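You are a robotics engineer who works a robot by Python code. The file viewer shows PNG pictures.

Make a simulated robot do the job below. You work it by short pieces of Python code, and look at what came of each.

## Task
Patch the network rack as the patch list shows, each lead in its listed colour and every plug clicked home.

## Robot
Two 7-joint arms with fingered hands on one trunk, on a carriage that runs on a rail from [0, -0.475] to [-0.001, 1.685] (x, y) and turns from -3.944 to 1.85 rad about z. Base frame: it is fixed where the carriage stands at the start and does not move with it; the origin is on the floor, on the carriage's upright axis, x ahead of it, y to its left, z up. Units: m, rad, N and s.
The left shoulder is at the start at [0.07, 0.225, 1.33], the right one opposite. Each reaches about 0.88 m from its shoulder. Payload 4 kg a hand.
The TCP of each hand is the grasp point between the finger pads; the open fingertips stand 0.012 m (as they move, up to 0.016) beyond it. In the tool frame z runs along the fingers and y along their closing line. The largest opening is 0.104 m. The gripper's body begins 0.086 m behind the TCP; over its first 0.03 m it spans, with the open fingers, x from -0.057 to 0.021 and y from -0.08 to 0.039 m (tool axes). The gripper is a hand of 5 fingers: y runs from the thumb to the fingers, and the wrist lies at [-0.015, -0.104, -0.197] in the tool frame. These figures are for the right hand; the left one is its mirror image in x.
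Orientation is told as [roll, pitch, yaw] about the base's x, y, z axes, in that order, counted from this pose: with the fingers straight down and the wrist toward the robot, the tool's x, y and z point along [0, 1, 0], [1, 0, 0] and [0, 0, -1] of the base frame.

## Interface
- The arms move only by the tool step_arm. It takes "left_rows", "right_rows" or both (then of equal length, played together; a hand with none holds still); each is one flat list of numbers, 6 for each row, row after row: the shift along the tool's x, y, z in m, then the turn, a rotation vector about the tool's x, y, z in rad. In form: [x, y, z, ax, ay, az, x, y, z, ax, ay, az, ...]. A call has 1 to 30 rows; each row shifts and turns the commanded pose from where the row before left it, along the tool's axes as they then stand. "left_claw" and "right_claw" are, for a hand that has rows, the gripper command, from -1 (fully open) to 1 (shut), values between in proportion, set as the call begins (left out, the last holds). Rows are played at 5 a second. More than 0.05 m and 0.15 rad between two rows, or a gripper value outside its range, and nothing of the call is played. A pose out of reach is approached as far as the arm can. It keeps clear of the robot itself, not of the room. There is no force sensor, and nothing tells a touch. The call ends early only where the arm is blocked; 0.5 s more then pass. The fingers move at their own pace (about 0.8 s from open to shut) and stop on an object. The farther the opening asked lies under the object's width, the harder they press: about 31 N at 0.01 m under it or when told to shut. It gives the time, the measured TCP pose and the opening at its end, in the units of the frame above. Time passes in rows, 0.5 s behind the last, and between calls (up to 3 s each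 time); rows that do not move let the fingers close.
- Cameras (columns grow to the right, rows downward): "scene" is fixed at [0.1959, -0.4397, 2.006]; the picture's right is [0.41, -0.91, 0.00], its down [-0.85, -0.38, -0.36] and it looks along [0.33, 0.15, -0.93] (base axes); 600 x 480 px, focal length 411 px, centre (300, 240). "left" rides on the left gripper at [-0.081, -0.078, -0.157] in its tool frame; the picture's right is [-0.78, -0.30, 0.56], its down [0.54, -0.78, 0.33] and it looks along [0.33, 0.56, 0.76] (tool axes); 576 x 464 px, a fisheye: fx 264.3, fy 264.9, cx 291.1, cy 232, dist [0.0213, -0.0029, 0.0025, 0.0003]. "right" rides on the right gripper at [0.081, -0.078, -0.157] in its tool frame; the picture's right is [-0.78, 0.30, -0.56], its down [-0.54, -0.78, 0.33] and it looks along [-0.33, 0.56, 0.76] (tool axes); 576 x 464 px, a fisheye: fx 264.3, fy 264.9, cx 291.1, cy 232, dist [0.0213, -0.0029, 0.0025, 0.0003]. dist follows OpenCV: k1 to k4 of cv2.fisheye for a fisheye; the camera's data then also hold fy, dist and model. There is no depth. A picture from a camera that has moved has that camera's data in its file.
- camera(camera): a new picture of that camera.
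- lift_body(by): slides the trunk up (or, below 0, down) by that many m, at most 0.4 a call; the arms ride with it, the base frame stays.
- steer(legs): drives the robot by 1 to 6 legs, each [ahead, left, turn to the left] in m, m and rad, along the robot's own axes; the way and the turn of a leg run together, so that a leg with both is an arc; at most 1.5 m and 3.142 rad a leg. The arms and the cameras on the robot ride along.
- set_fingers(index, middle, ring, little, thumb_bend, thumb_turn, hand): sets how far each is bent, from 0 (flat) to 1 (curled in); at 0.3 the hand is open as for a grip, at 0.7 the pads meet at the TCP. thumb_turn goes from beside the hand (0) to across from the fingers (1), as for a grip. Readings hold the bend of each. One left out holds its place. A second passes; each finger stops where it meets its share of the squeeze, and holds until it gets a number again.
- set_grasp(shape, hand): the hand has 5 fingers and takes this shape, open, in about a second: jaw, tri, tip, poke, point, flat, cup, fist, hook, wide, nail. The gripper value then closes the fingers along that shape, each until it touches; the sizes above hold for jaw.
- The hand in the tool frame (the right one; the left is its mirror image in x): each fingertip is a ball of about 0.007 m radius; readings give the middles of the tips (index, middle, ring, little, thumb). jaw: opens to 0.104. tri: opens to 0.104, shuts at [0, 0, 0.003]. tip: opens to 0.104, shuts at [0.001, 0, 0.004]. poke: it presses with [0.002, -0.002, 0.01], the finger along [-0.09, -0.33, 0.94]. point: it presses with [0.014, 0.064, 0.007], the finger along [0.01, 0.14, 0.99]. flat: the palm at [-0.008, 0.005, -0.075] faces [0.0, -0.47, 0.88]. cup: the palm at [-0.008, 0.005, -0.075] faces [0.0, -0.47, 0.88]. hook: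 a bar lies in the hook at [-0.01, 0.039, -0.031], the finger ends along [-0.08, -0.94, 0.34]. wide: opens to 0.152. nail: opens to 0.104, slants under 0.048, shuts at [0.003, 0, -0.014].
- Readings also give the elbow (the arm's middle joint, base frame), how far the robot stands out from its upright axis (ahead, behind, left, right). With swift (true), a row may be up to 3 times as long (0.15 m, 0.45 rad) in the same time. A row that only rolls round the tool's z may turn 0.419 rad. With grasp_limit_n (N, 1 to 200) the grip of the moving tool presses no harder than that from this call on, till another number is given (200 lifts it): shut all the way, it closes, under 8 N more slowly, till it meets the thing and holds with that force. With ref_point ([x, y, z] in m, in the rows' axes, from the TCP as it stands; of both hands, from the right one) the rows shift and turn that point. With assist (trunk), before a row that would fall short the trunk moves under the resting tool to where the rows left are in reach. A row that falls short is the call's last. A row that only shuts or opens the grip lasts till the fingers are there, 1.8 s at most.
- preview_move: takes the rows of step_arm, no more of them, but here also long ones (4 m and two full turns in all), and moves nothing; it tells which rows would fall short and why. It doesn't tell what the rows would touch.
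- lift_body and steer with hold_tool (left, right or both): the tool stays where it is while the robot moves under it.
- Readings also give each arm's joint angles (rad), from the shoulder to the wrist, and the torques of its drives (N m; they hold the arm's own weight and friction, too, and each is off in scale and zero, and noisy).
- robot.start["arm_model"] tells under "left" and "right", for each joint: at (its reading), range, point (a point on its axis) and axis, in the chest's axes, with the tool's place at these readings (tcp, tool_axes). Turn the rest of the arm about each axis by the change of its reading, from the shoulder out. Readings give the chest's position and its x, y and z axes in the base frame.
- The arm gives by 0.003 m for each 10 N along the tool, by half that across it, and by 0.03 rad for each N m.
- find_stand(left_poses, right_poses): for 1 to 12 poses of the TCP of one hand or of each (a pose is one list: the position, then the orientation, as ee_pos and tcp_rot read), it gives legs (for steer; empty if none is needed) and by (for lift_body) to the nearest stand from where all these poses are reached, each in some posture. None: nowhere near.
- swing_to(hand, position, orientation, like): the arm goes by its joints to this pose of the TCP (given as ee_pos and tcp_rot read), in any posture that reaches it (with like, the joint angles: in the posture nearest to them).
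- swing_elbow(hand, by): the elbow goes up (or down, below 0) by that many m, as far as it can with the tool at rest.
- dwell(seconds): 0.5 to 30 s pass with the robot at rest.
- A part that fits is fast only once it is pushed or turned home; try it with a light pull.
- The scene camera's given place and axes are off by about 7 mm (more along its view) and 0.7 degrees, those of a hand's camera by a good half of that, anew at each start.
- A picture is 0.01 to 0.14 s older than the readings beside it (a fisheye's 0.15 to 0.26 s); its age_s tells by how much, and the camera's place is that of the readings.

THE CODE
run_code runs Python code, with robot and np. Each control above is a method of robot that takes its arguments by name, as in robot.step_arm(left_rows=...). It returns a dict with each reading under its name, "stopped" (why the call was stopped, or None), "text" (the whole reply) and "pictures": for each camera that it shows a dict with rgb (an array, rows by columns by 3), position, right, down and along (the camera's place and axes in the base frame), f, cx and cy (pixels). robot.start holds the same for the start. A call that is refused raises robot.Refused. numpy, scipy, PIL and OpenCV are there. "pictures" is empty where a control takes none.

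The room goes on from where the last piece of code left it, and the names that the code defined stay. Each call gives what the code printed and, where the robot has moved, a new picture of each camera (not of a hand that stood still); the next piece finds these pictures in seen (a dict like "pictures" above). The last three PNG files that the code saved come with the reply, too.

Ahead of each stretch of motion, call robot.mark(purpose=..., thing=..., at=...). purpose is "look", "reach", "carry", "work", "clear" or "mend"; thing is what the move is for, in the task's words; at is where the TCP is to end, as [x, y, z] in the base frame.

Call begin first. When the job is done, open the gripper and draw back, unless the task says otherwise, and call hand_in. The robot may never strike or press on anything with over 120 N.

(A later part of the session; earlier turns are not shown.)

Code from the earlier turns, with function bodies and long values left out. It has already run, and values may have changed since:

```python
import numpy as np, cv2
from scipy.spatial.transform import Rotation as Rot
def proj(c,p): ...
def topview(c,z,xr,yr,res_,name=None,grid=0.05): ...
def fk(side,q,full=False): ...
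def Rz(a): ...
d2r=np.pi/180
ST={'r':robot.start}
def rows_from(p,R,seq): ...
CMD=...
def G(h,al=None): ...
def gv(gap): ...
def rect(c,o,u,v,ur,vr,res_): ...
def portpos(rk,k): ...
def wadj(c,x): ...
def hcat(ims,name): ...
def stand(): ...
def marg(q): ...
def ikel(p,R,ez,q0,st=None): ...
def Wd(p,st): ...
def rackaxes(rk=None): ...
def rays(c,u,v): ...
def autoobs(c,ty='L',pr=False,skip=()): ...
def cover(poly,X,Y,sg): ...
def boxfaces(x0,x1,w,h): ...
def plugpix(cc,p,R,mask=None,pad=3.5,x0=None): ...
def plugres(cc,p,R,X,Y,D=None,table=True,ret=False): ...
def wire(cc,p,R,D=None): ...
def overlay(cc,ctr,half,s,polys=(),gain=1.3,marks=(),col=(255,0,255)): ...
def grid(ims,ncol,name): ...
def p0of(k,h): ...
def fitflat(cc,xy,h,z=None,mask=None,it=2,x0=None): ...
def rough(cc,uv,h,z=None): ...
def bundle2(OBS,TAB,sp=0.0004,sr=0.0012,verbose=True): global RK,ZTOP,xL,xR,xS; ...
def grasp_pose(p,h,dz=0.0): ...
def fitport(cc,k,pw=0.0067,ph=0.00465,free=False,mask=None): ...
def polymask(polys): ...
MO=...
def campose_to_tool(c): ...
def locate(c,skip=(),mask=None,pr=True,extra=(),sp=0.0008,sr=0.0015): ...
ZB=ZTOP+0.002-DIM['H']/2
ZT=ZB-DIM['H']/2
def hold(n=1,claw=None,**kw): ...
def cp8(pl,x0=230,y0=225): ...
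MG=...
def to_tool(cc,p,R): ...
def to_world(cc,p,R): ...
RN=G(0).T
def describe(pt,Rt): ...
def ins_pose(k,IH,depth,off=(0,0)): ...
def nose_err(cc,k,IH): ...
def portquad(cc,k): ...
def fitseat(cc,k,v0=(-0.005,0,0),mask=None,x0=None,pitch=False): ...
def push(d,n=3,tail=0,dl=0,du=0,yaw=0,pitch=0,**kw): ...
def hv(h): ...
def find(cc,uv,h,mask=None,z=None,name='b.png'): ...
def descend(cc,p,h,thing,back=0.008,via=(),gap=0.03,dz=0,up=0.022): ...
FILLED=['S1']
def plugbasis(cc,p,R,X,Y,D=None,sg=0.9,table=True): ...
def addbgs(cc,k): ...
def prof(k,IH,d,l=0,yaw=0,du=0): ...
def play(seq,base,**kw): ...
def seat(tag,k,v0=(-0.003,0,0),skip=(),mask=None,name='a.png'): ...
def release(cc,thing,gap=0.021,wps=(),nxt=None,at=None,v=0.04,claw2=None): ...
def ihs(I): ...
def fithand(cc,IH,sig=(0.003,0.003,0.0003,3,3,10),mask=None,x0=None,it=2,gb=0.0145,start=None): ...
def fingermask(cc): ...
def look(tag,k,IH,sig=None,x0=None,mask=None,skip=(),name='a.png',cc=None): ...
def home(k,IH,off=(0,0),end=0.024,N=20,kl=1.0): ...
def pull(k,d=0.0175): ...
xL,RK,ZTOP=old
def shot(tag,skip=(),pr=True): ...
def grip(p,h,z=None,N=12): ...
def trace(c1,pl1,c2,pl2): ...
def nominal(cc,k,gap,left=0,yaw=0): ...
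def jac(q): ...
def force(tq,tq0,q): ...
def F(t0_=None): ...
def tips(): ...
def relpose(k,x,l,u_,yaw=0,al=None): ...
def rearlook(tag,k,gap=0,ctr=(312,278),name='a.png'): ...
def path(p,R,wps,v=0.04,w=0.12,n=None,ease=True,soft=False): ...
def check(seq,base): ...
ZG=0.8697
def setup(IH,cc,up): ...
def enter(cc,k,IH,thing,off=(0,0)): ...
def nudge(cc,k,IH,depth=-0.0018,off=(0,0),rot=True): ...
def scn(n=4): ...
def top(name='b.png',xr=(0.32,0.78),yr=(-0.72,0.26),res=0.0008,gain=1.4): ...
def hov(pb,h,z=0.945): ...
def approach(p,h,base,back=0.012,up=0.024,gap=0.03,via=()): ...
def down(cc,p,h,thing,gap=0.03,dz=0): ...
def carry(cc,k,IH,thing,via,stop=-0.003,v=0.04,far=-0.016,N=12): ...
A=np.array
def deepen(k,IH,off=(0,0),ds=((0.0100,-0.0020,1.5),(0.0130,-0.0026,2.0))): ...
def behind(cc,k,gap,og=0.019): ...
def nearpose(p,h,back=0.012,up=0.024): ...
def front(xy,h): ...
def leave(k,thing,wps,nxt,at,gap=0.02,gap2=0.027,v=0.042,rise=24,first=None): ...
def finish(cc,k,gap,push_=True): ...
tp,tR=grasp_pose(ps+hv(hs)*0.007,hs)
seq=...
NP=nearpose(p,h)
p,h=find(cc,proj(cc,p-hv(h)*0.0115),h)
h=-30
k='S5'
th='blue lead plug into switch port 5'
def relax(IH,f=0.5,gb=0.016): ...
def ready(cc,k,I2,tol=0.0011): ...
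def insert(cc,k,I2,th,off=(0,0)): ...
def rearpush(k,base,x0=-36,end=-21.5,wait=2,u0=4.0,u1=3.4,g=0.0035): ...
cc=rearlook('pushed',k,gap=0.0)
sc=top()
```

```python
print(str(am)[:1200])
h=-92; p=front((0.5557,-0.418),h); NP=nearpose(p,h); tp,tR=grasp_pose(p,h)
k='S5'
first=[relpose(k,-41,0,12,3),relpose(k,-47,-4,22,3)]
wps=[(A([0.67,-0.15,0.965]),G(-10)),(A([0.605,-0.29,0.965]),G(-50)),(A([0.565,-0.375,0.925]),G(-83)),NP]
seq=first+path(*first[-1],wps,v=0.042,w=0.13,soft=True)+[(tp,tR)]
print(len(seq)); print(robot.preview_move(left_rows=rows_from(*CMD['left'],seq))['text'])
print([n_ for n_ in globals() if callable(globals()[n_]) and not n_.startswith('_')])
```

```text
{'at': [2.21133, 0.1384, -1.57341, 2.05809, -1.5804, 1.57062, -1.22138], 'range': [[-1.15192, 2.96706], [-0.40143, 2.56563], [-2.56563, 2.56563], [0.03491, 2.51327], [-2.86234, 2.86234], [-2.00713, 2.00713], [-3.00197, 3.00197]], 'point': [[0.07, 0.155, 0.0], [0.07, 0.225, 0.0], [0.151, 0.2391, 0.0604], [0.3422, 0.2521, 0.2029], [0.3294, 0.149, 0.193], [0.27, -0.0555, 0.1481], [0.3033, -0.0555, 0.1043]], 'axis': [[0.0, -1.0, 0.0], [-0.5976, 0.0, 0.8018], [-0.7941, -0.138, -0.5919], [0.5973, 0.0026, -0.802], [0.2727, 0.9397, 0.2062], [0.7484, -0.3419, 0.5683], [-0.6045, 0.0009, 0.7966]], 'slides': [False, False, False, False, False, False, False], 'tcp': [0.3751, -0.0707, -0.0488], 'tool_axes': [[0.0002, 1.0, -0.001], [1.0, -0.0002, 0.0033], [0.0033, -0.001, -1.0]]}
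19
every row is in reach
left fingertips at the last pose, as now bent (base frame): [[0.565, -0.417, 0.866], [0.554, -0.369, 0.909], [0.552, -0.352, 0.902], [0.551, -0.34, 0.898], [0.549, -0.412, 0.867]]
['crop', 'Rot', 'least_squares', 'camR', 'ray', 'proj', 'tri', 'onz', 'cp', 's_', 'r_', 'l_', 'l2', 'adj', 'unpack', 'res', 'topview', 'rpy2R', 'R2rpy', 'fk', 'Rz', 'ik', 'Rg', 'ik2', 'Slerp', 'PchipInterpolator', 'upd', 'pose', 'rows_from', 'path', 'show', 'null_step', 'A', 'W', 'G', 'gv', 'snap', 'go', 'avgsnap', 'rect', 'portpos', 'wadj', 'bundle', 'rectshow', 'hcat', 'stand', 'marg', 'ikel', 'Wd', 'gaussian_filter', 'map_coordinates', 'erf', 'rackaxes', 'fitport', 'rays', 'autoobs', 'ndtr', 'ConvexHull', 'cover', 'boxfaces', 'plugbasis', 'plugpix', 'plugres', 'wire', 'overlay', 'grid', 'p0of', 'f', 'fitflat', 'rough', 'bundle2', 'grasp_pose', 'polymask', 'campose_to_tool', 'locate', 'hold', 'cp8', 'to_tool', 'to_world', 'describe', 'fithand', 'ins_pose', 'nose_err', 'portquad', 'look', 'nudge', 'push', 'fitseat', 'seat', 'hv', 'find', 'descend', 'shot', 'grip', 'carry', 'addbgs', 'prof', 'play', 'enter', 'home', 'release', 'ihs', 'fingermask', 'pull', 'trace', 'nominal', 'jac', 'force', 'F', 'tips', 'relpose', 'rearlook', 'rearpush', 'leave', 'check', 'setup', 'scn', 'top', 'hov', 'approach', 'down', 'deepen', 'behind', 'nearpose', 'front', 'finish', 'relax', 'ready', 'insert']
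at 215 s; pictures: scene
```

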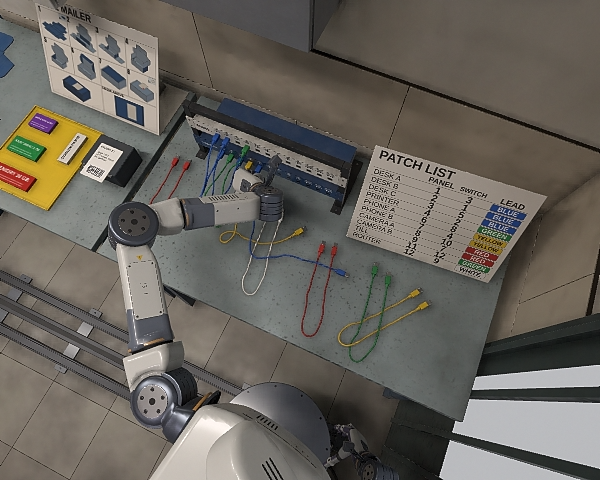

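```python
def elscan(p,R,ezs=(1.25,1.2,1.15,1.1,1.05,1.0),st=None):
    q=np.array(ST['r']['left_joint angles']); st=st or stand()
    for ez in ezs:
        q,e=ikel(p,R,ez,q,st); T,A_,pp=fk('left',q,True); el=Rz(st[1])@pp[3]+[0,st[0],st[2]]
        print(ez,np.round(q,2),'margin %.2f'%marg(q),'err %.3f'%e,'el',el.round(2))
elscan(tp,tR)
```

```text
1.25 [ 1.99  0.61 -2.61  2.03 -3.27  0.5  -0.03] margin -0.41 err 0.000 el [ 0.4  -0.07  1.25]
1.2 [ 1.82  0.77 -2.36  2.03 -3.    0.5  -0.49] margin -0.13 err 0.000 el [ 0.39 -0.02  1.2 ]
1.15 [ 1.61  0.88 -2.08  2.03 -2.78  0.55 -0.86] margin 0.08 err 0.000 el [0.37 0.   1.15]
1.1 [ 1.35  0.94 -1.76  2.03 -2.64  0.63 -1.15] margin 0.22 err 0.000 el [0.35 0.02 1.1 ]
1.05 [ 1.07  0.94 -1.42  2.03 -2.55  0.72 -1.39] margin 0.31 err 0.000 el [0.33 0.02 1.05]
1.0 [ 0.81  0.89 -1.09  2.03 -2.5   0.82 -1.6 ] margin 0.36 err 0.000 el [0.31 0.02 1.  ]
at 215 s; pictures: none, as the robot has not moved
```

```python
leave('S5','blue lead plug in switch port 5',wps,'blue lead plug for panel port 3',np.r_[p[:2],ZG],first=first)
cc=shot('near',skip=('P3',),pr=True)
p,h=find(cc,proj(cc,p-hv(h)*0.0115),h)
```

```text
rows 19 q [ 1.61  0.96 -2.    2.06 -2.64  0.56 -1.02] el [0.3575, 0.0233, 1.1535] t 219.7
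  locate ['P10', 'P11', 'P12', 'S7', 'S8', 'S9', 'S10', 'S11', 'S12'] [ 2.9  1.5  0.2  0.5 -1.  -2.4] rms 0.32 tcp [ 0.5556 -0.3995  0.8934]
  plug [ 0.5561 -0.4285  0.8646] -86.9 fit 0.57
at 220 s; pictures: scene, left, b.png
```

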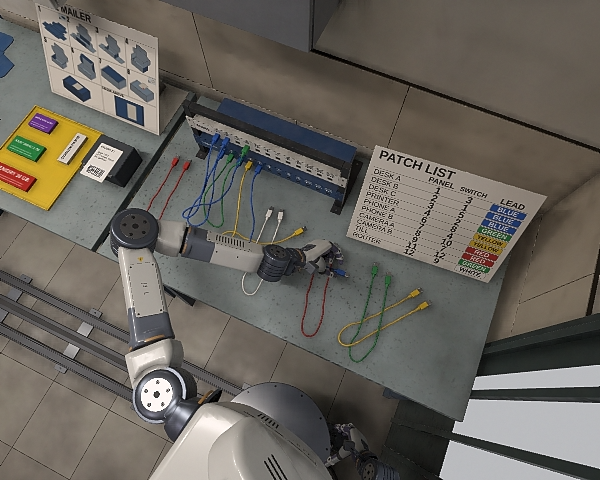

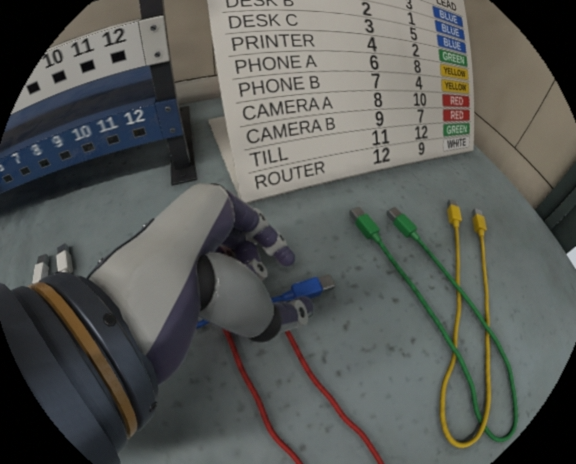

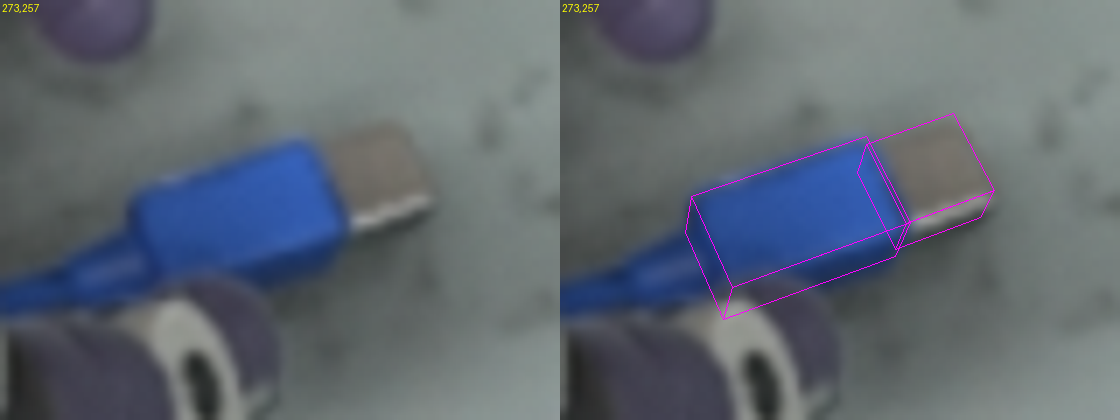

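```python
h=-88
down(cc,p,h,'blue lead plug for panel port 3',gap=0.026,dz=0.0008)
cc,IH=grip(p,h,N=18)
```

```text
down: err [-1.1  0.3  1.1] [-3. -6.  2.] q [ 1.48  0.91 -1.93  2.06 -2.79  0.68 -0.89] gap 0.0256
  gap 0.0083 tips [-0.0016, 0.0092, 0.0042] [-0.0017, -0.0145, 0.0025] tq [12.7, 0.38, 5.53, 0.51, -0.55, 0.18, -0.17] t 222.2
  moved [-0.4 -0.   0. ] 2.5 in hand [14.9  0.2 -8.2] [-0.2  0.2  2.5] 0.48 tcp z 0.8728 ports 8
at 222 s; pictures: scene, left, a.png
```

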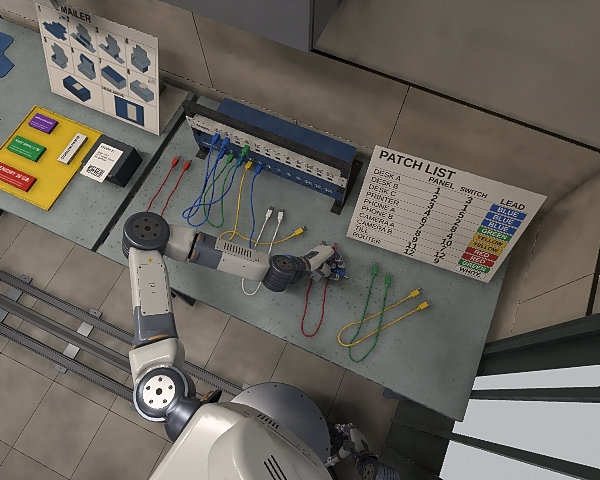

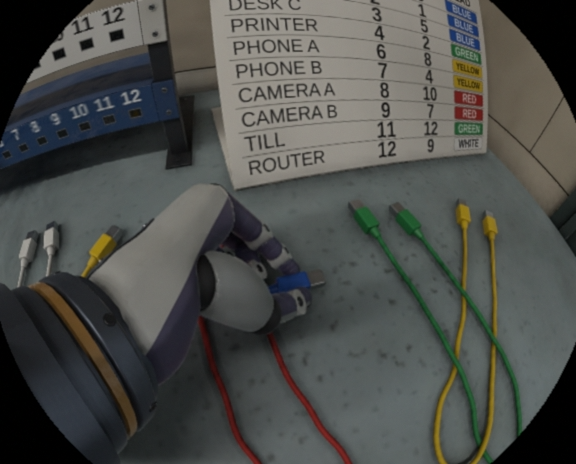

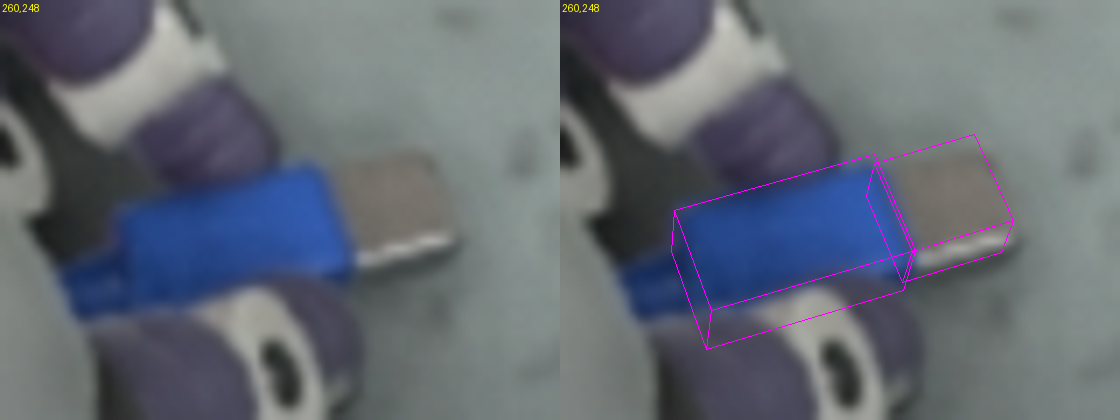

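```python
def mkIH(x,l,z,roll=0,pitch=0,yaw=0): return RN@(A([x,l,z])/1000),RN@Rot.from_rotvec(A([roll,pitch,yaw])*d2r).as_matrix()
k='P3'; th='blue lead plug into panel port 3'
IH=mkIH(15.3,-0.2,-8.0,0,0,0)
carry(cc,k,IH,th,[(A([0.562,-0.395,0.915]),G(-80)),(A([0.62,-0.24,1.005]),G(-40)),(A([0.665,-0.10,1.055]),G(-10)),(A([0.686,-0.02,1.048]),G(0))],N=13)
cc,I2=look('pre',k,IH)
```

```text
carry rows 20 q [ 1.74  1.15 -1.77  1.68 -2.42  1.51 -0.59] gap 0.0075 t 226.4
  in hand [15.  -0.2 -8.2] [0.4 0.  0.5] fit 0.67 shift [ 0.3 -0.2  0. ] | free [15.1 -0.1 -8.4] [1.7 0.9 1.1] | tips [-1.2  9.5  4.2] [ -1.5 -13.8   2.6]
  nose (in,left,up) mm [-5.  -2.   1.1] rot deg [ 0.1 -0.4  0.5] tq [-0.93, 0.2, -0.06] ports 6
at 227 s; pictures: scene, left, a.png
```

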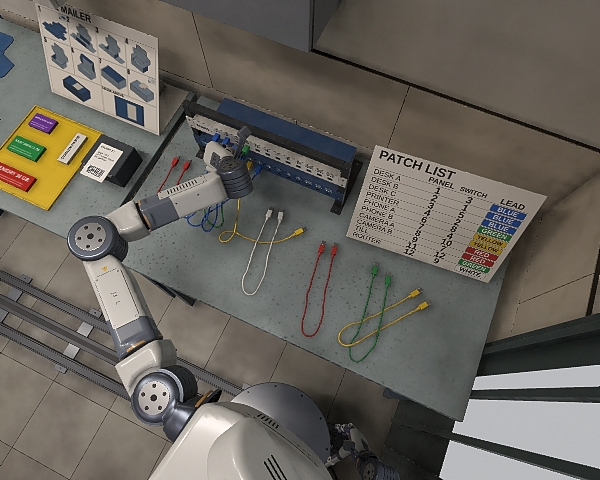

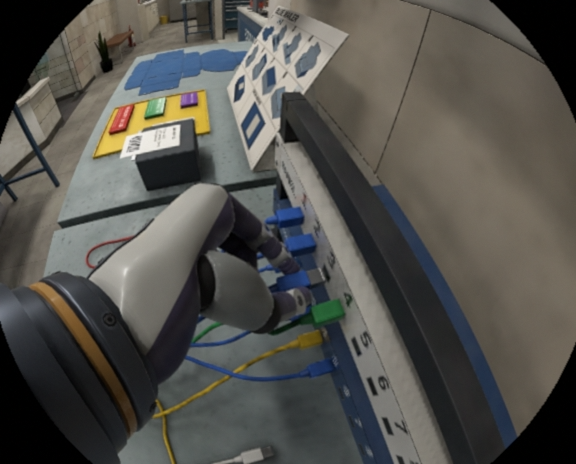

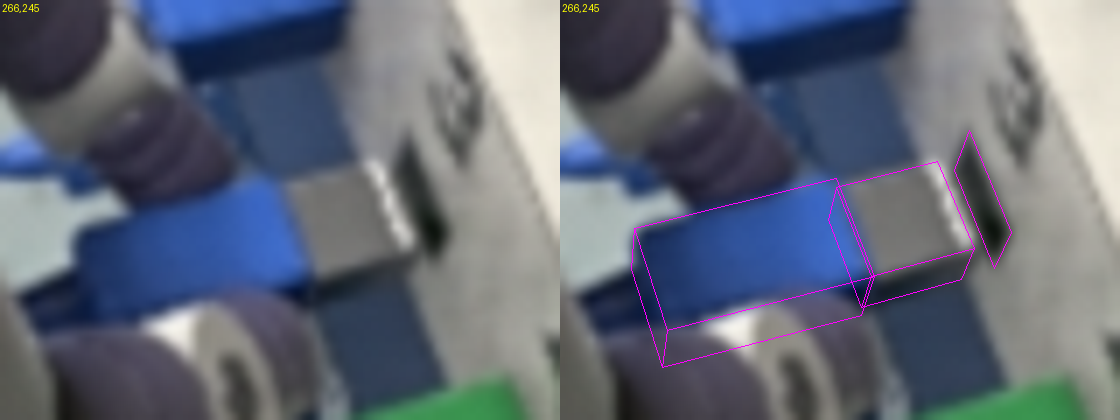

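```python
def insert(cc,k,I2,th,off=(0,0),push_=True):
    cc,v=enter(cc,k,I2,th,off)
    if not(-v[0]<0.0103 and F()[0]<6.5 and abs(v[1])<0.0025): print('STOP after enter'); return cc,v
    cc,v=deepen(k,I2,off,ds=((0.0098,-0.0020,1.5),(0.0122,-0.0026,2.0)))
    if not(-v[0]<0.0076): print('STOP after deepen'); return cc,v
    return finish(cc,k,-v[0],push_),v
def finish(cc,k,gap,push_=True):
    u,n,up=rackaxes(); p,R=CMD['left']; pt,Rt=cc['tool']
    x=-(35+gap*1000); p1=p+(pt-p)*0.7
    seq=[(p1,R),(pt-n*0.001,R)]+path(pt-n*0.001,R,[relpose(k,x,0,4.0,3)],v=0.012,w=0.05); seq+=[seq[-1]]
    play(seq,CMD['left'],left_claw=gv(0.019)); cc=rearlook('rear',k,gap=gap); addbgs(cc,k)
    v,w_=fitseat(cc,k,(-gap,0,0),mask=MO)
    if push_ and 0.001<-v[0]<gap+0.002 and abs(v[1])<0.0022:
        rearpush(k,cc['tool'],x0=x,end=-20.5); cc=rearlook('pushed',k,gap=0.0); addbgs(cc,k); fitseat(cc,k,(-0.001,0,0),mask=MG)
    else: print('NOT pushed, x',x)
    return cc
nudge(cc,k,I2)
cc,I2=look('pre',k,I2,name='b.png')
if ready(cc,k,I2): cc,v=insert(cc,k,I2,th)
```

```text
in hand [15.2 -0.3 -8. ] [ 0.5 -0.   0.8] fit 0.86 shift [-0.3 -0.1 -0. ] | free [15.1 -0.5 -7.6] [ 0.3 -2.2 -0.1] | tips [-1.2  9.5  4.2] [ -1.5 -13.8   2.6]
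  nose (in,left,up) mm [-2.1  0.7  0.3] rot deg [-0.   0.   0.3] tq [-0.92, 0.06, -0.08] ports 6
  seat P3 gap mm 8.4 left 0.6 yaw -2.7 fit 1.26
  tcp rel port [-22.3   0.2   8. ] cmd [-20.7  -0.6   8. ] tq [-1.14, -0.7, 0.01] gap 0.0081
  F [ 3.5 -2.2  1.2] (array([-1.5, 11.4,  5. ]), array([ -0.4, -12.2,   2.8]))
  seat P3 gap mm 5.9 left -0.2 yaw -3.1 fit 1.50
  tcp rel port [-19.   -0.3   8. ] cmd [-15.   -2.1   8. ] tq [-1.45, -1.52, 0.1] gap 0.0075
  F [ 7.5 -3.2  1.6] (array([-1.5, 11.4,  5. ]), array([ -0.1, -11.3,   3.6]))
  tcp rel port [-40.3  -0.4   3.7] cmd [-40.9  -0.    4. ] F [-0.5 -0.6  0.4] tips (array([-0.3, 17.6,  3.9]), array([ -0.4, -16.8,   2.9])) gap 0.0182 ports 6
  seat P3 gap mm 5.9 left 0.1 yaw -2.4 fit 1.36
  tcp rel port [-31.4  -0.7   5.5] cmd [-20.5  -5.5   3.4] F [20.8 -4.  -0.5] tips (array([-0.5,  8.7,  4.5]), array([ 1.6, -9.1,  1.4])) gap 0.0021 ports 5
  seat P3 gap mm 0.3 left -0.1 yaw -0.6 fit 0.73
at 238 s; pictures: scene, left, b.png, a.png
```

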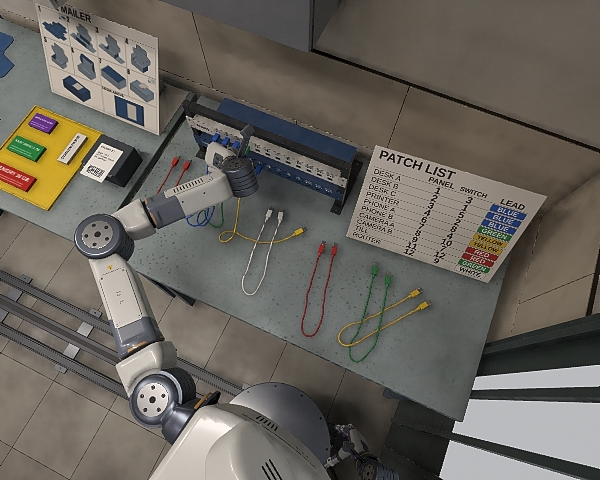

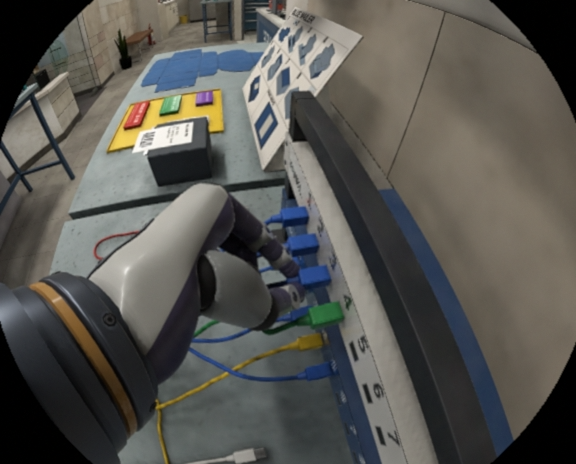

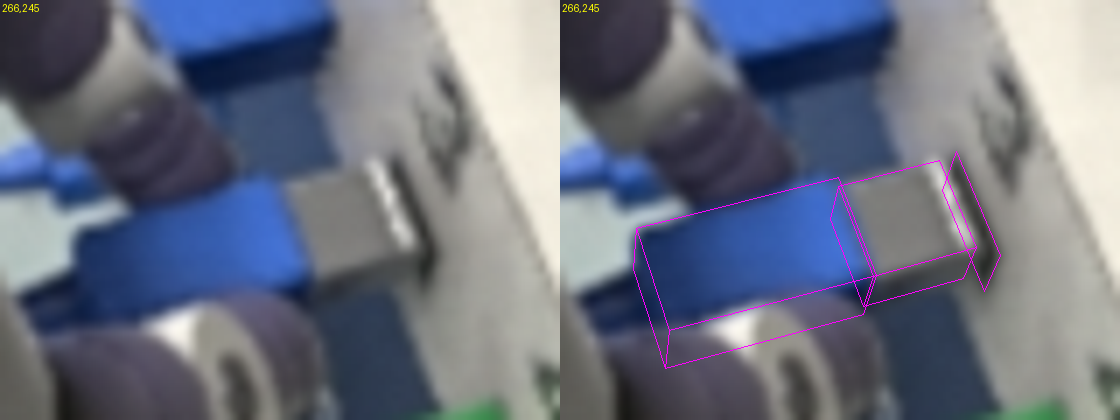

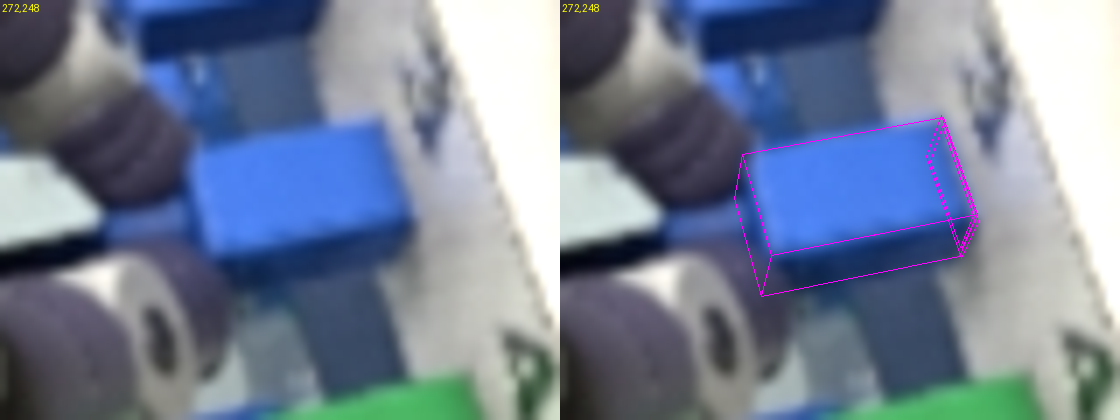

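```python
FILLED.append('P3')
sc=top(); topview(sc,ZB+0.003,(0.58,0.70),(-0.29,-0.11),0.0002,'c.png',grid=0.01);
```

```text
at 238 s; pictures: b.png, c.png
```

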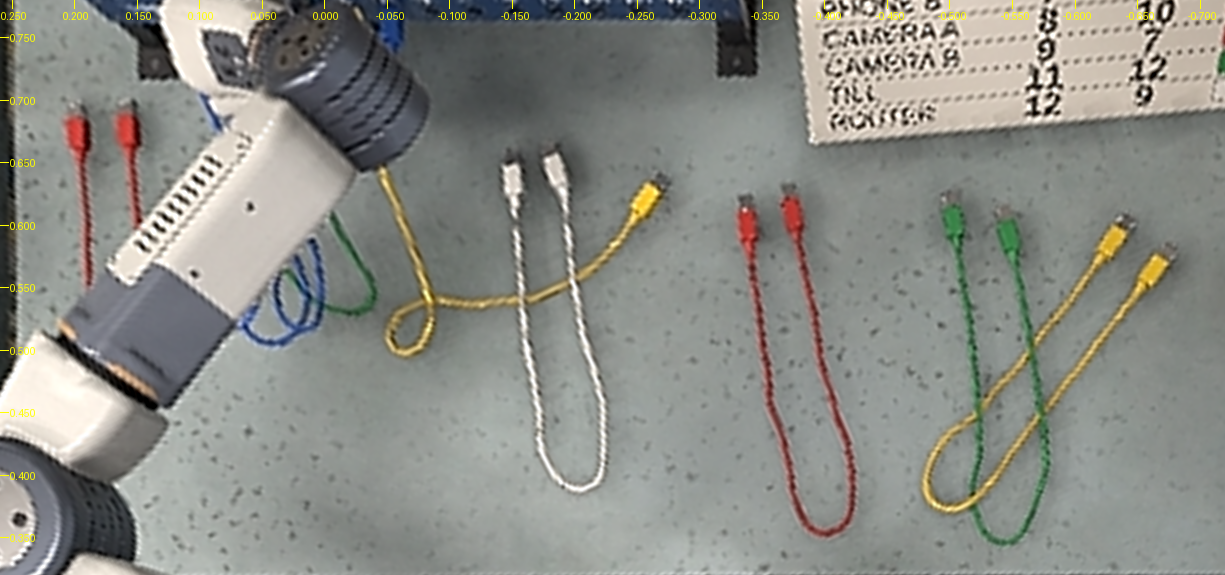

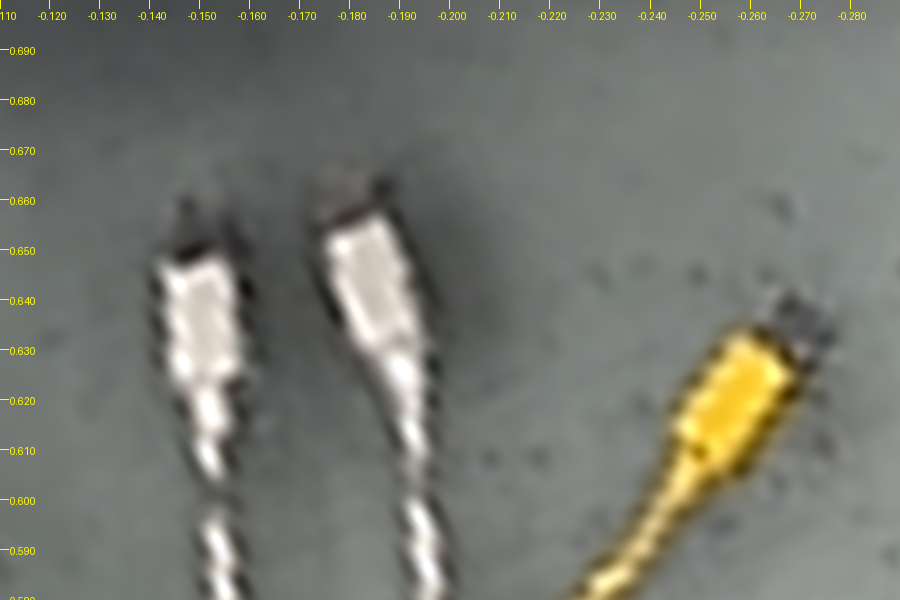

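```python
h=15; p=front((0.643,-0.185),h); NP=nearpose(p,h)
leave('P3','blue lead plug in panel port 3',[(A([0.678,-0.07,1.058]),G(5)),(A([0.645,-0.165,0.99]),G(11)),NP],'white lead plug for switch port 9',np.r_[p[:2],ZG],gap2=0.023)
cc=shot('near',pr=True)
p,h=find(cc,proj(cc,p-hv(h)*0.0115),h)
```

```text
rows 13 q [ 1.65  0.67 -2.06  1.78 -2.2   1.83  0.24] el [0.4082, -0.0552, 1.1703] t 241.4
  locate ['P5', 'P6', 'P7', 'P8', 'P9', 'P10', 'S6', 'S7', 'S8', 'S9', 'S10', 'S11', 'S12'] [ 1.3 -0.9  2.  -0.2 -1.  -2.8] rms 0.28 tcp [ 0.6267 -0.1892  0.8929]
  plug [ 0.654  -0.1807  0.8646] 14.2 fit 1.3
at 241 s; pictures: scene, left, b.png
```

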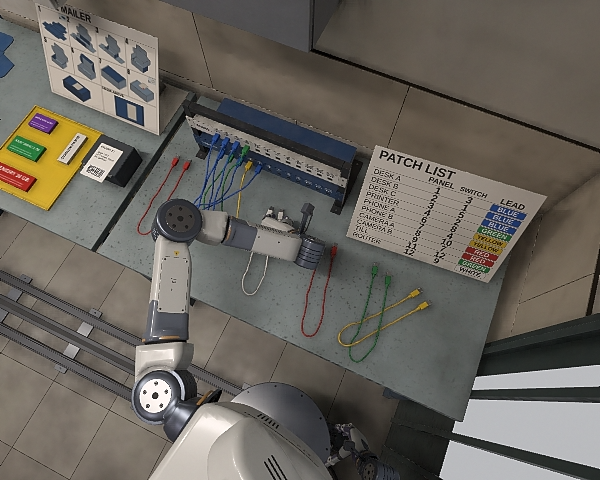

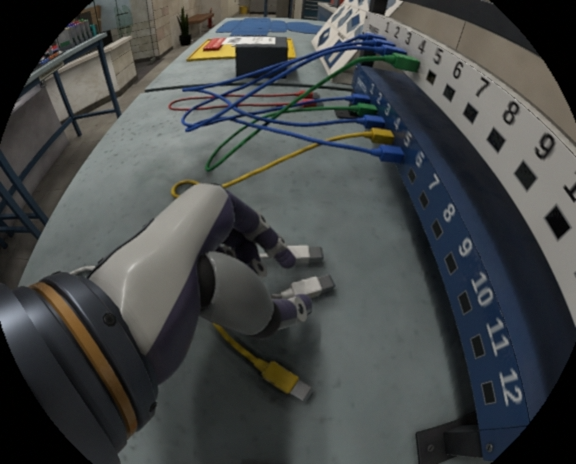

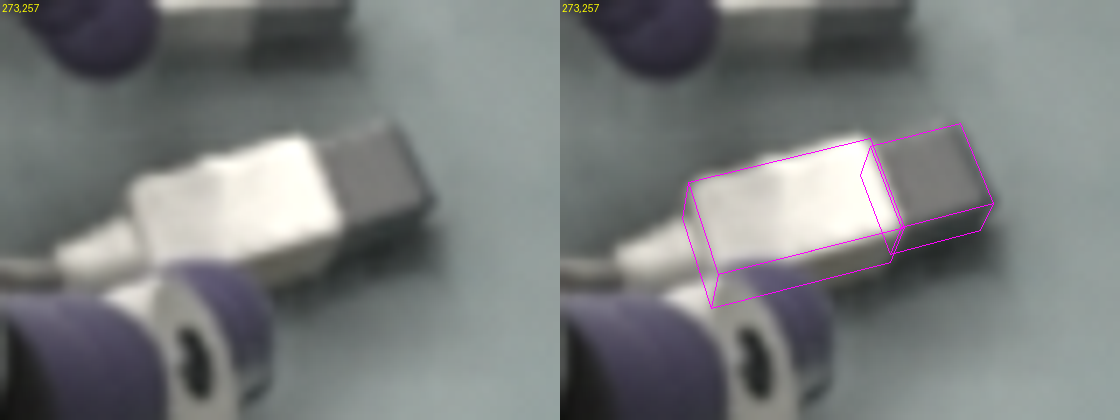

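```python
h=15
down(cc,p,h,'white lead plug for switch port 9',gap=0.022,dz=0.0006)
cc,IH=grip(p,h,N=18)
```

```text
down: err [-1.6  0.3  1.2] [-5. -6.  7.] q [ 1.61  0.66 -2.07  1.71 -2.22  1.78  0.24] gap 0.0216
  gap 0.0078 tips [-0.0007, 0.0125, 0.0032] [-0.0021, -0.0114, 0.0036] tq [13.6, -0.97, 4.17, 0.41, 0.33, -0.06, -0.28] t 243.9
  moved [-0.4  1.4  0. ] -3.7 in hand [15.9  1.5 -7.7] [ 0.1  0.5 -4.1] 1.01 tcp z 0.8722 ports 12
at 244 s; pictures: scene, left, a.png
```

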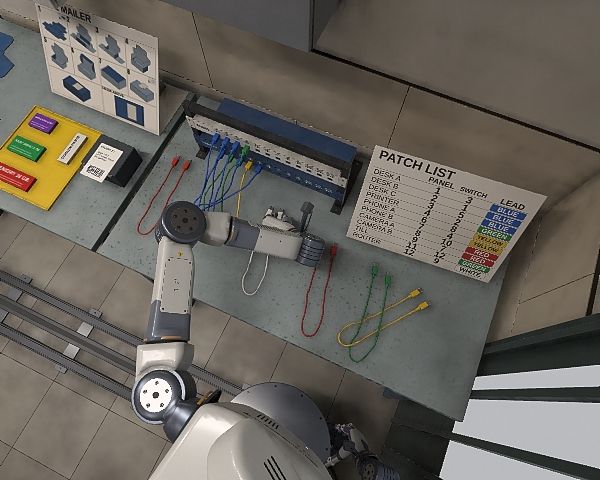

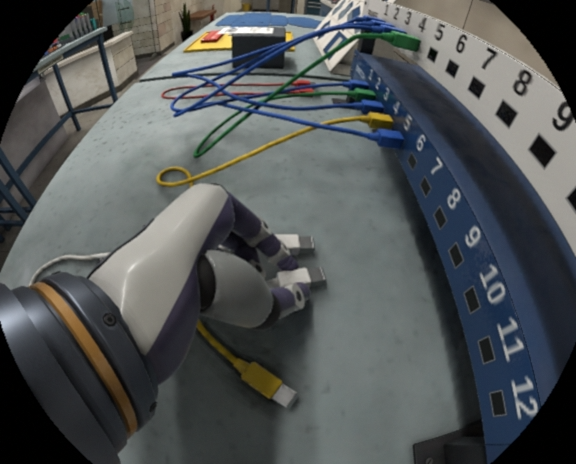

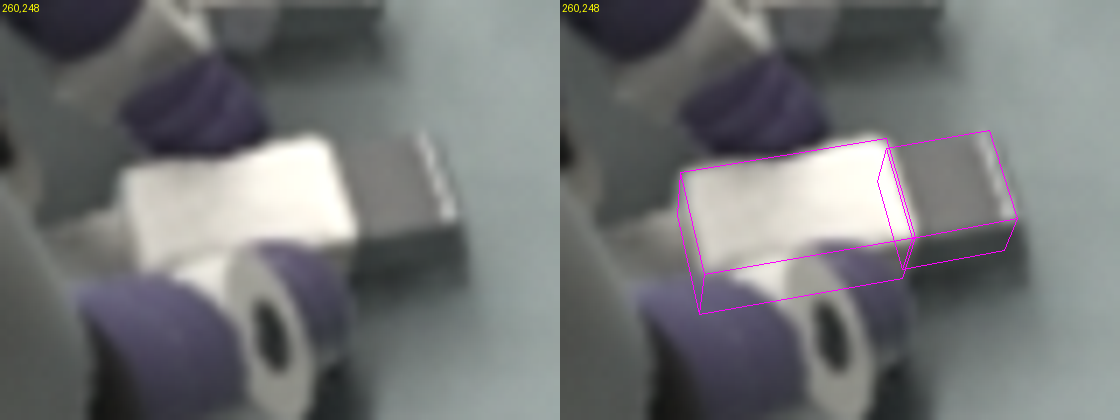

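```python
k='S9'; th='white lead plug into switch port 9'
IH=relax(IH,0.6,0.014)
carry(cc,k,IH,th,[(A([0.645,-0.187,0.895]),G(12)),(A([0.67,-0.197,0.93]),G(4))],N=13,v=0.03)
cc,I2=look('pre',k,IH)
```

```text
carry rows 9 q [ 1.72  0.65 -2.05  1.6  -2.27  1.63 -0.08] gap 0.0085 t 246.0
  in hand [15.9  1.1 -7.7] [-0.3  0.5 -3.7] fit 0.59 shift [ 0.  -0.5  0. ] | free [15.9  1.2 -7.9] [-0.8  1.5 -3.3] | tips [-0.7 12.5  3.2] [ -1.2 -11.8   3.2]
  nose (in,left,up) mm [-2.3 -1.3 -1.3] rot deg [-0.5  0.  -0.9] tq [-0.8, 0.59, -0.06] ports 13
at 246 s; pictures: scene, left, a.png
```

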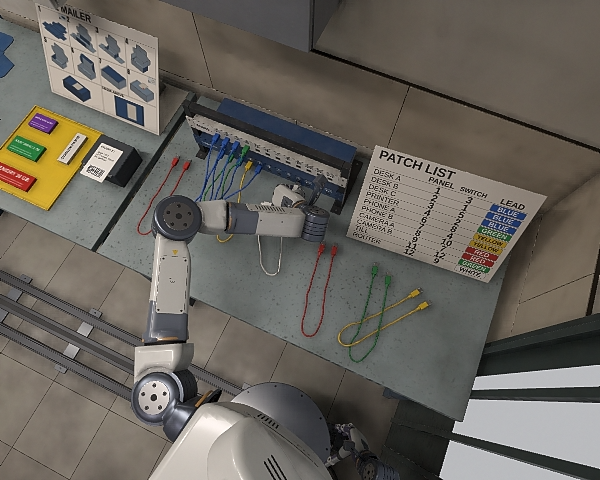

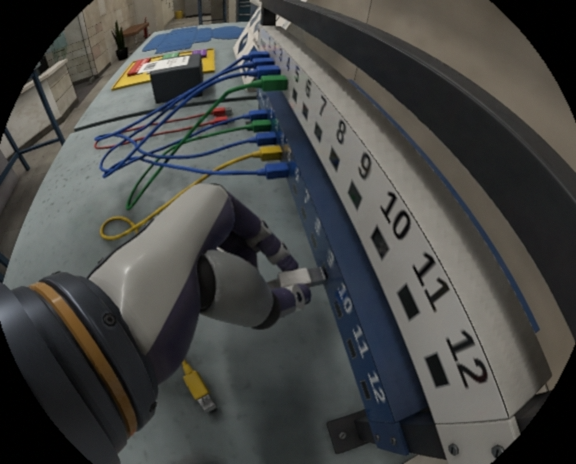

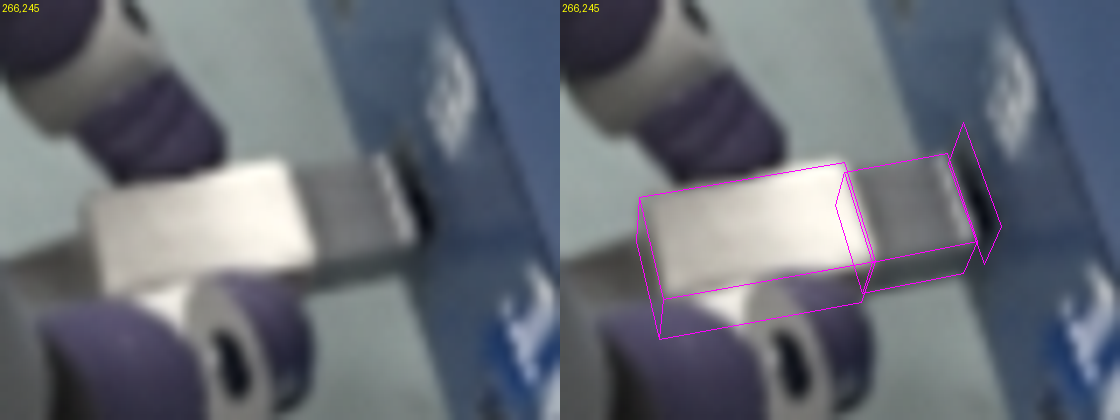

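```python
nudge(cc,k,I2)
cc,I2=look('pre',k,I2,name='b.png')
if ready(cc,k,I2): cc,v=insert(cc,k,I2,th)
```

```text
in hand [16.   1.1 -7.6] [-0.5  0.5 -3.1] fit 0.59 shift [-0.1 -0.2  0. ] | free [16.   1.2 -7.9] [-0.6  1.9 -2.5] | tips [-0.7 12.5  3.2] [ -1.3 -12.2   3.7]
  nose (in,left,up) mm [-1.7  0.7  0.9] rot deg [ 0.1 -0.2  0.5] tq [-0.73, 0.5, -0.14] ports 14
at 247 s; pictures: scene, b.png
```

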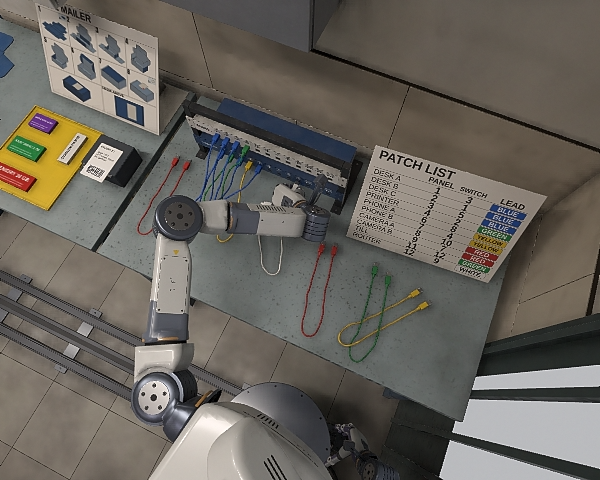

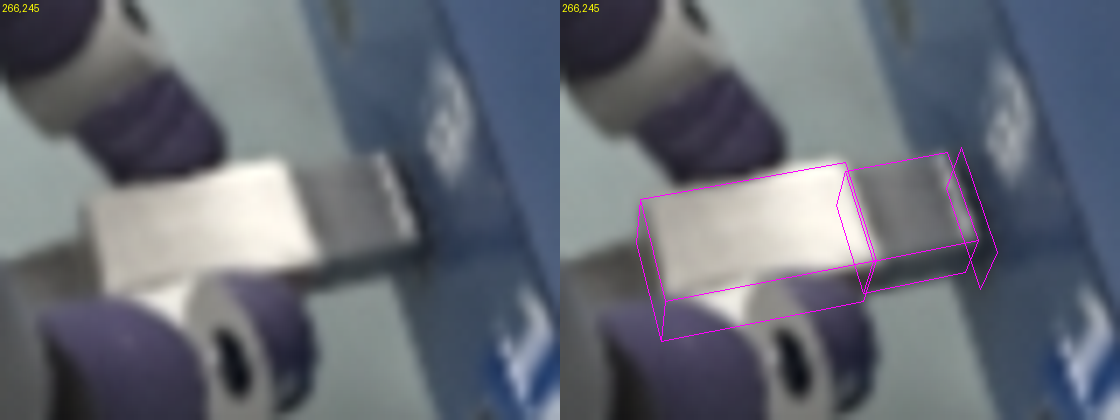

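```python
def part(cc,k,I2,f=0.35):
    d,w=nose_err(cc,k,I2); return (float(np.clip(d[1]*f,-0.0006,0.0006)),float(np.clip(d[2]*f,-0.0006,0.0006)))
cc,v=insert(cc,k,I2,th,off=part(cc,k,I2))
```

```text
seat S9 gap mm 8.6 left 0.2 yaw -0.2 fit 0.71
  tcp rel port [-23.8  -2.2   7.6] cmd [-21.5  -3.    7.8] tq [-1.2, 0.2, -0.06] gap 0.0082
  F [1.1 0.4 2. ] (array([-0.7, 12.5,  3.2]), array([ -0.1, -11.1,   3. ]))
  seat S9 gap mm 5.7 left 0.7 yaw -0.4 fit 0.91
  tcp rel port [-19.9  -3.    8.3] cmd [-15.7  -4.4   7.8] tq [-2.08, -0.74, 0.11] gap 0.0081
  F [ 6.9 -1.5  2.7] (array([ 0.1, 12.3,  4.8]), array([  0.2, -10. ,   3.3]))
  tcp rel port [-41.4   0.4   4.6] cmd [-40.7  -0.    4. ] F [-2.4  0.6  2. ] tips (array([-0.9, 17.2,  4.1]), array([ -0.1, -16.3,   3.1])) gap 0.0201 ports 14
  seat S9 gap mm 5.9 left 0.0 yaw -2.1 fit 1.15
  tcp rel port [-30.9  -3.1   3. ] cmd [-20.5  -5.5   3.4] F [21.7 -3.6  4.6] tips (array([-0.7, 11. ,  4.4]), array([ 2. , -6.2,  2.1])) gap 0.0057 ports 14
  seat S9 gap mm 1.0 left 0.7 yaw -0.0 fit 0.99
at 253 s; pictures: scene, left, a.png
```

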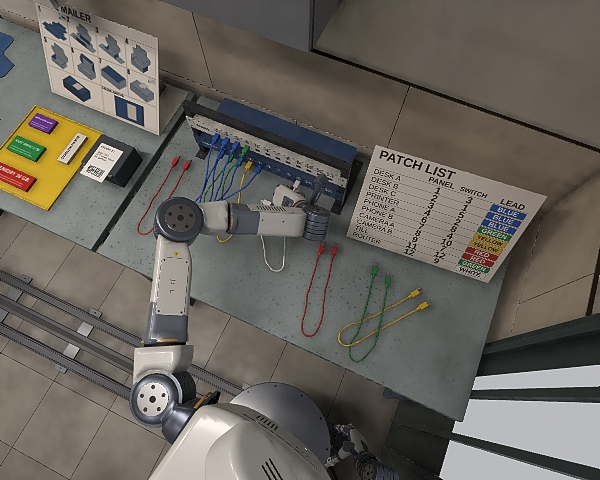

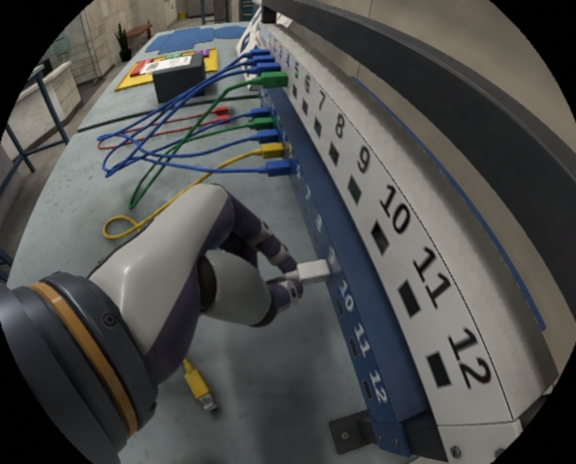

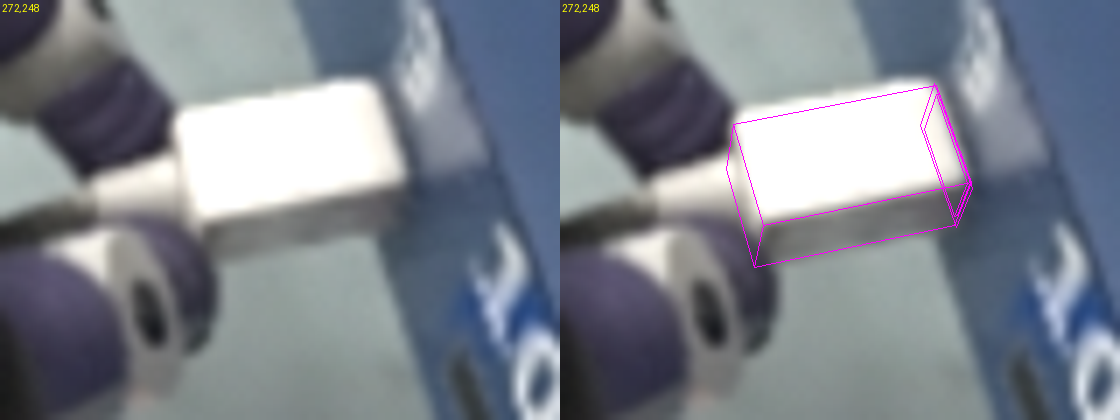

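```python
FILLED.append('S9')
py1,hy1,e=fitflat(cc,front((0.6195,-0.256),-33),-33,mask=MO); print(py1,hy1,e)
h=-33; p=front((0.6195,-0.2555),h); NP=nearpose(p,h)
leave('S9','white lead plug in switch port 9',[(A([0.66,-0.232,0.948]),G(-12)),(A([0.618,-0.243,0.92]),G(-28)),NP],'free yellow lead plug, to clear it from under the white lead',np.r_[p[:2],ZG],gap2=0.026,first=[relpose('S9',-41,0,12,3),relpose('S9',-48,-6,21,1)])
cc=shot('near',pr=True)
p,h=find(cc,proj(cc,p-hv(h)*0.0115),h)
def seats(cc,ks,name='c.png',half=(20,15),s=7):
    ims=[]
    for k_ in ks:
        ctr=proj(cc,portpos(RK,k_)-rackaxes()[1]*0.008)
        ims+=[overlay(cc,ctr,half,s,[],gain=1.7),overlay(cc,ctr,half,s,nominal(cc,k_,0.0),gain=1.7)]
    grid(ims,4,name)
seats(cc,['S9','S5','S4','P4'])
```

```text
[ 0.6219868  -0.26759572  0.86463827] -68.35994353462196 0.863534098379873
  rows 11 q [ 1.77  0.92 -2.23  2.14 -2.69  1.36 -0.17] el [0.3638, 0.0141, 1.1884] t 256.5
  locate ['P5', 'P6', 'P7', 'P8', 'P9', 'P10', 'P11', 'P12', 'S6', 'S7', 'S8', 'S10', 'S11', 'S12'] [ 0.8 -0.1  1.7  0.4 -0.8 -2.7] rms 0.31 tcp [ 0.6056 -0.2465  0.8944]
  plug [ 0.6258 -0.2639  0.8646] -41.0 fit 1.74
at 257 s; pictures: scene, left, b.png, c.png
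```

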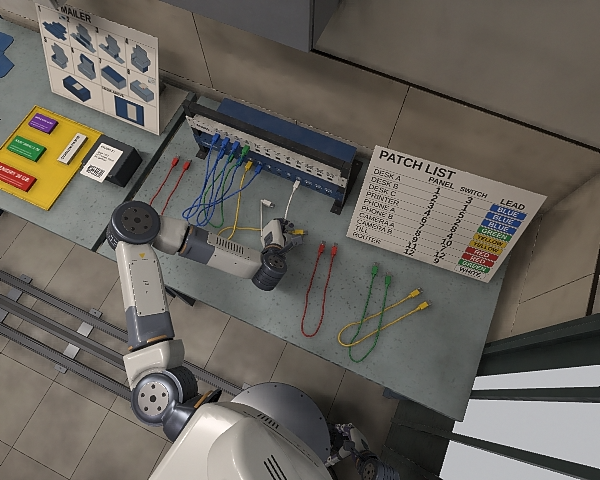

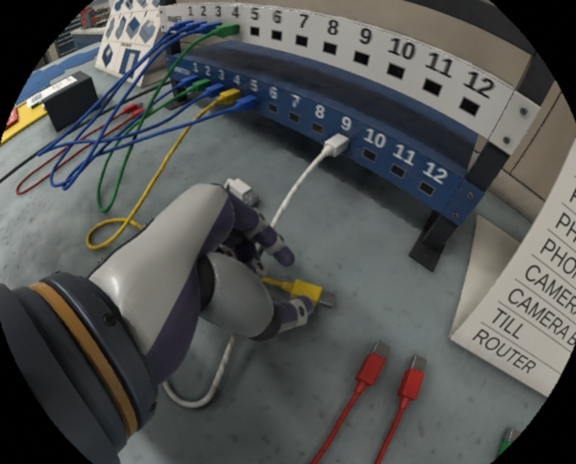

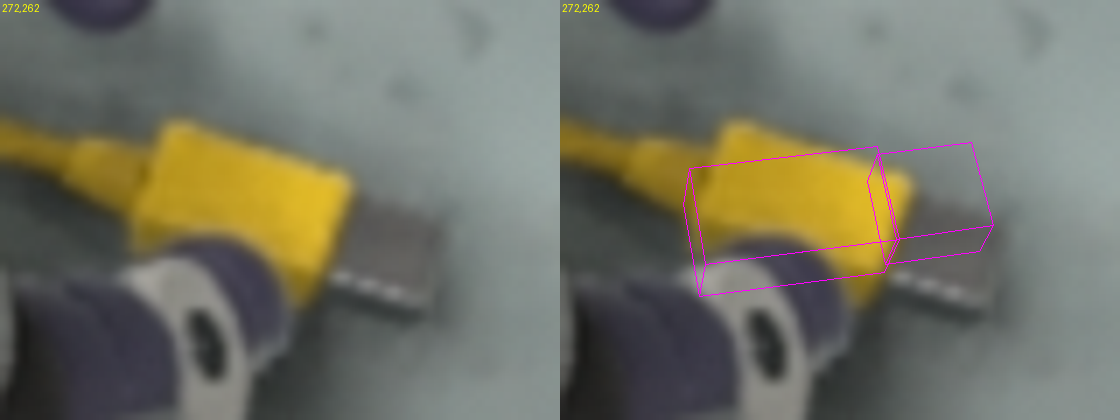

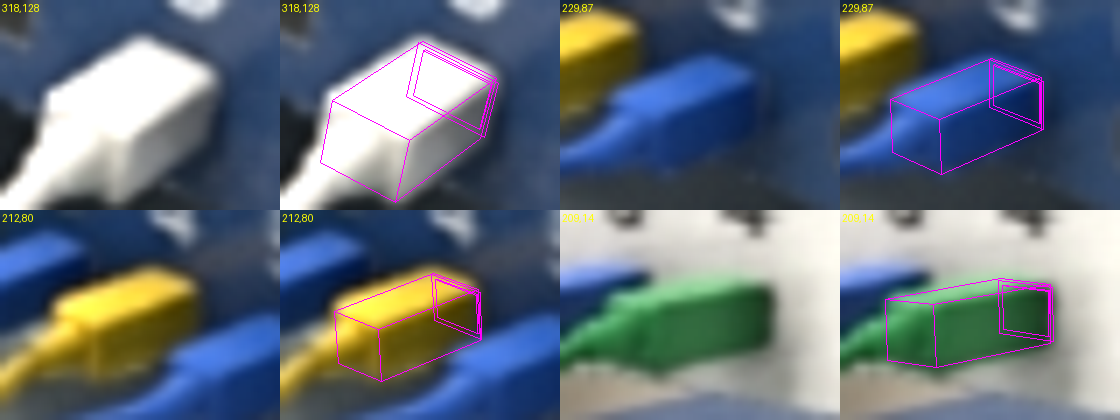

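```python
p,h=find(cc,proj(cc,py1-hv(hy1)*0.0115),hy1)
sc=top('a.png',xr=(0.34,0.76),yr=(-0.42,0.1),res=0.0006)
c2_=dict(cc); c2_['rgb']=np.clip(cc['rgb']*1.4,0,255); topview(c2_,ZT+0.003,(0.38,0.76),(-0.42,0.06),0.0006,'c.png');
```

```text
plug [ 0.6231 -0.2672  0.8646] -68.4 fit 0.86
at 257 s; pictures: b.png, a.png, c.png
```

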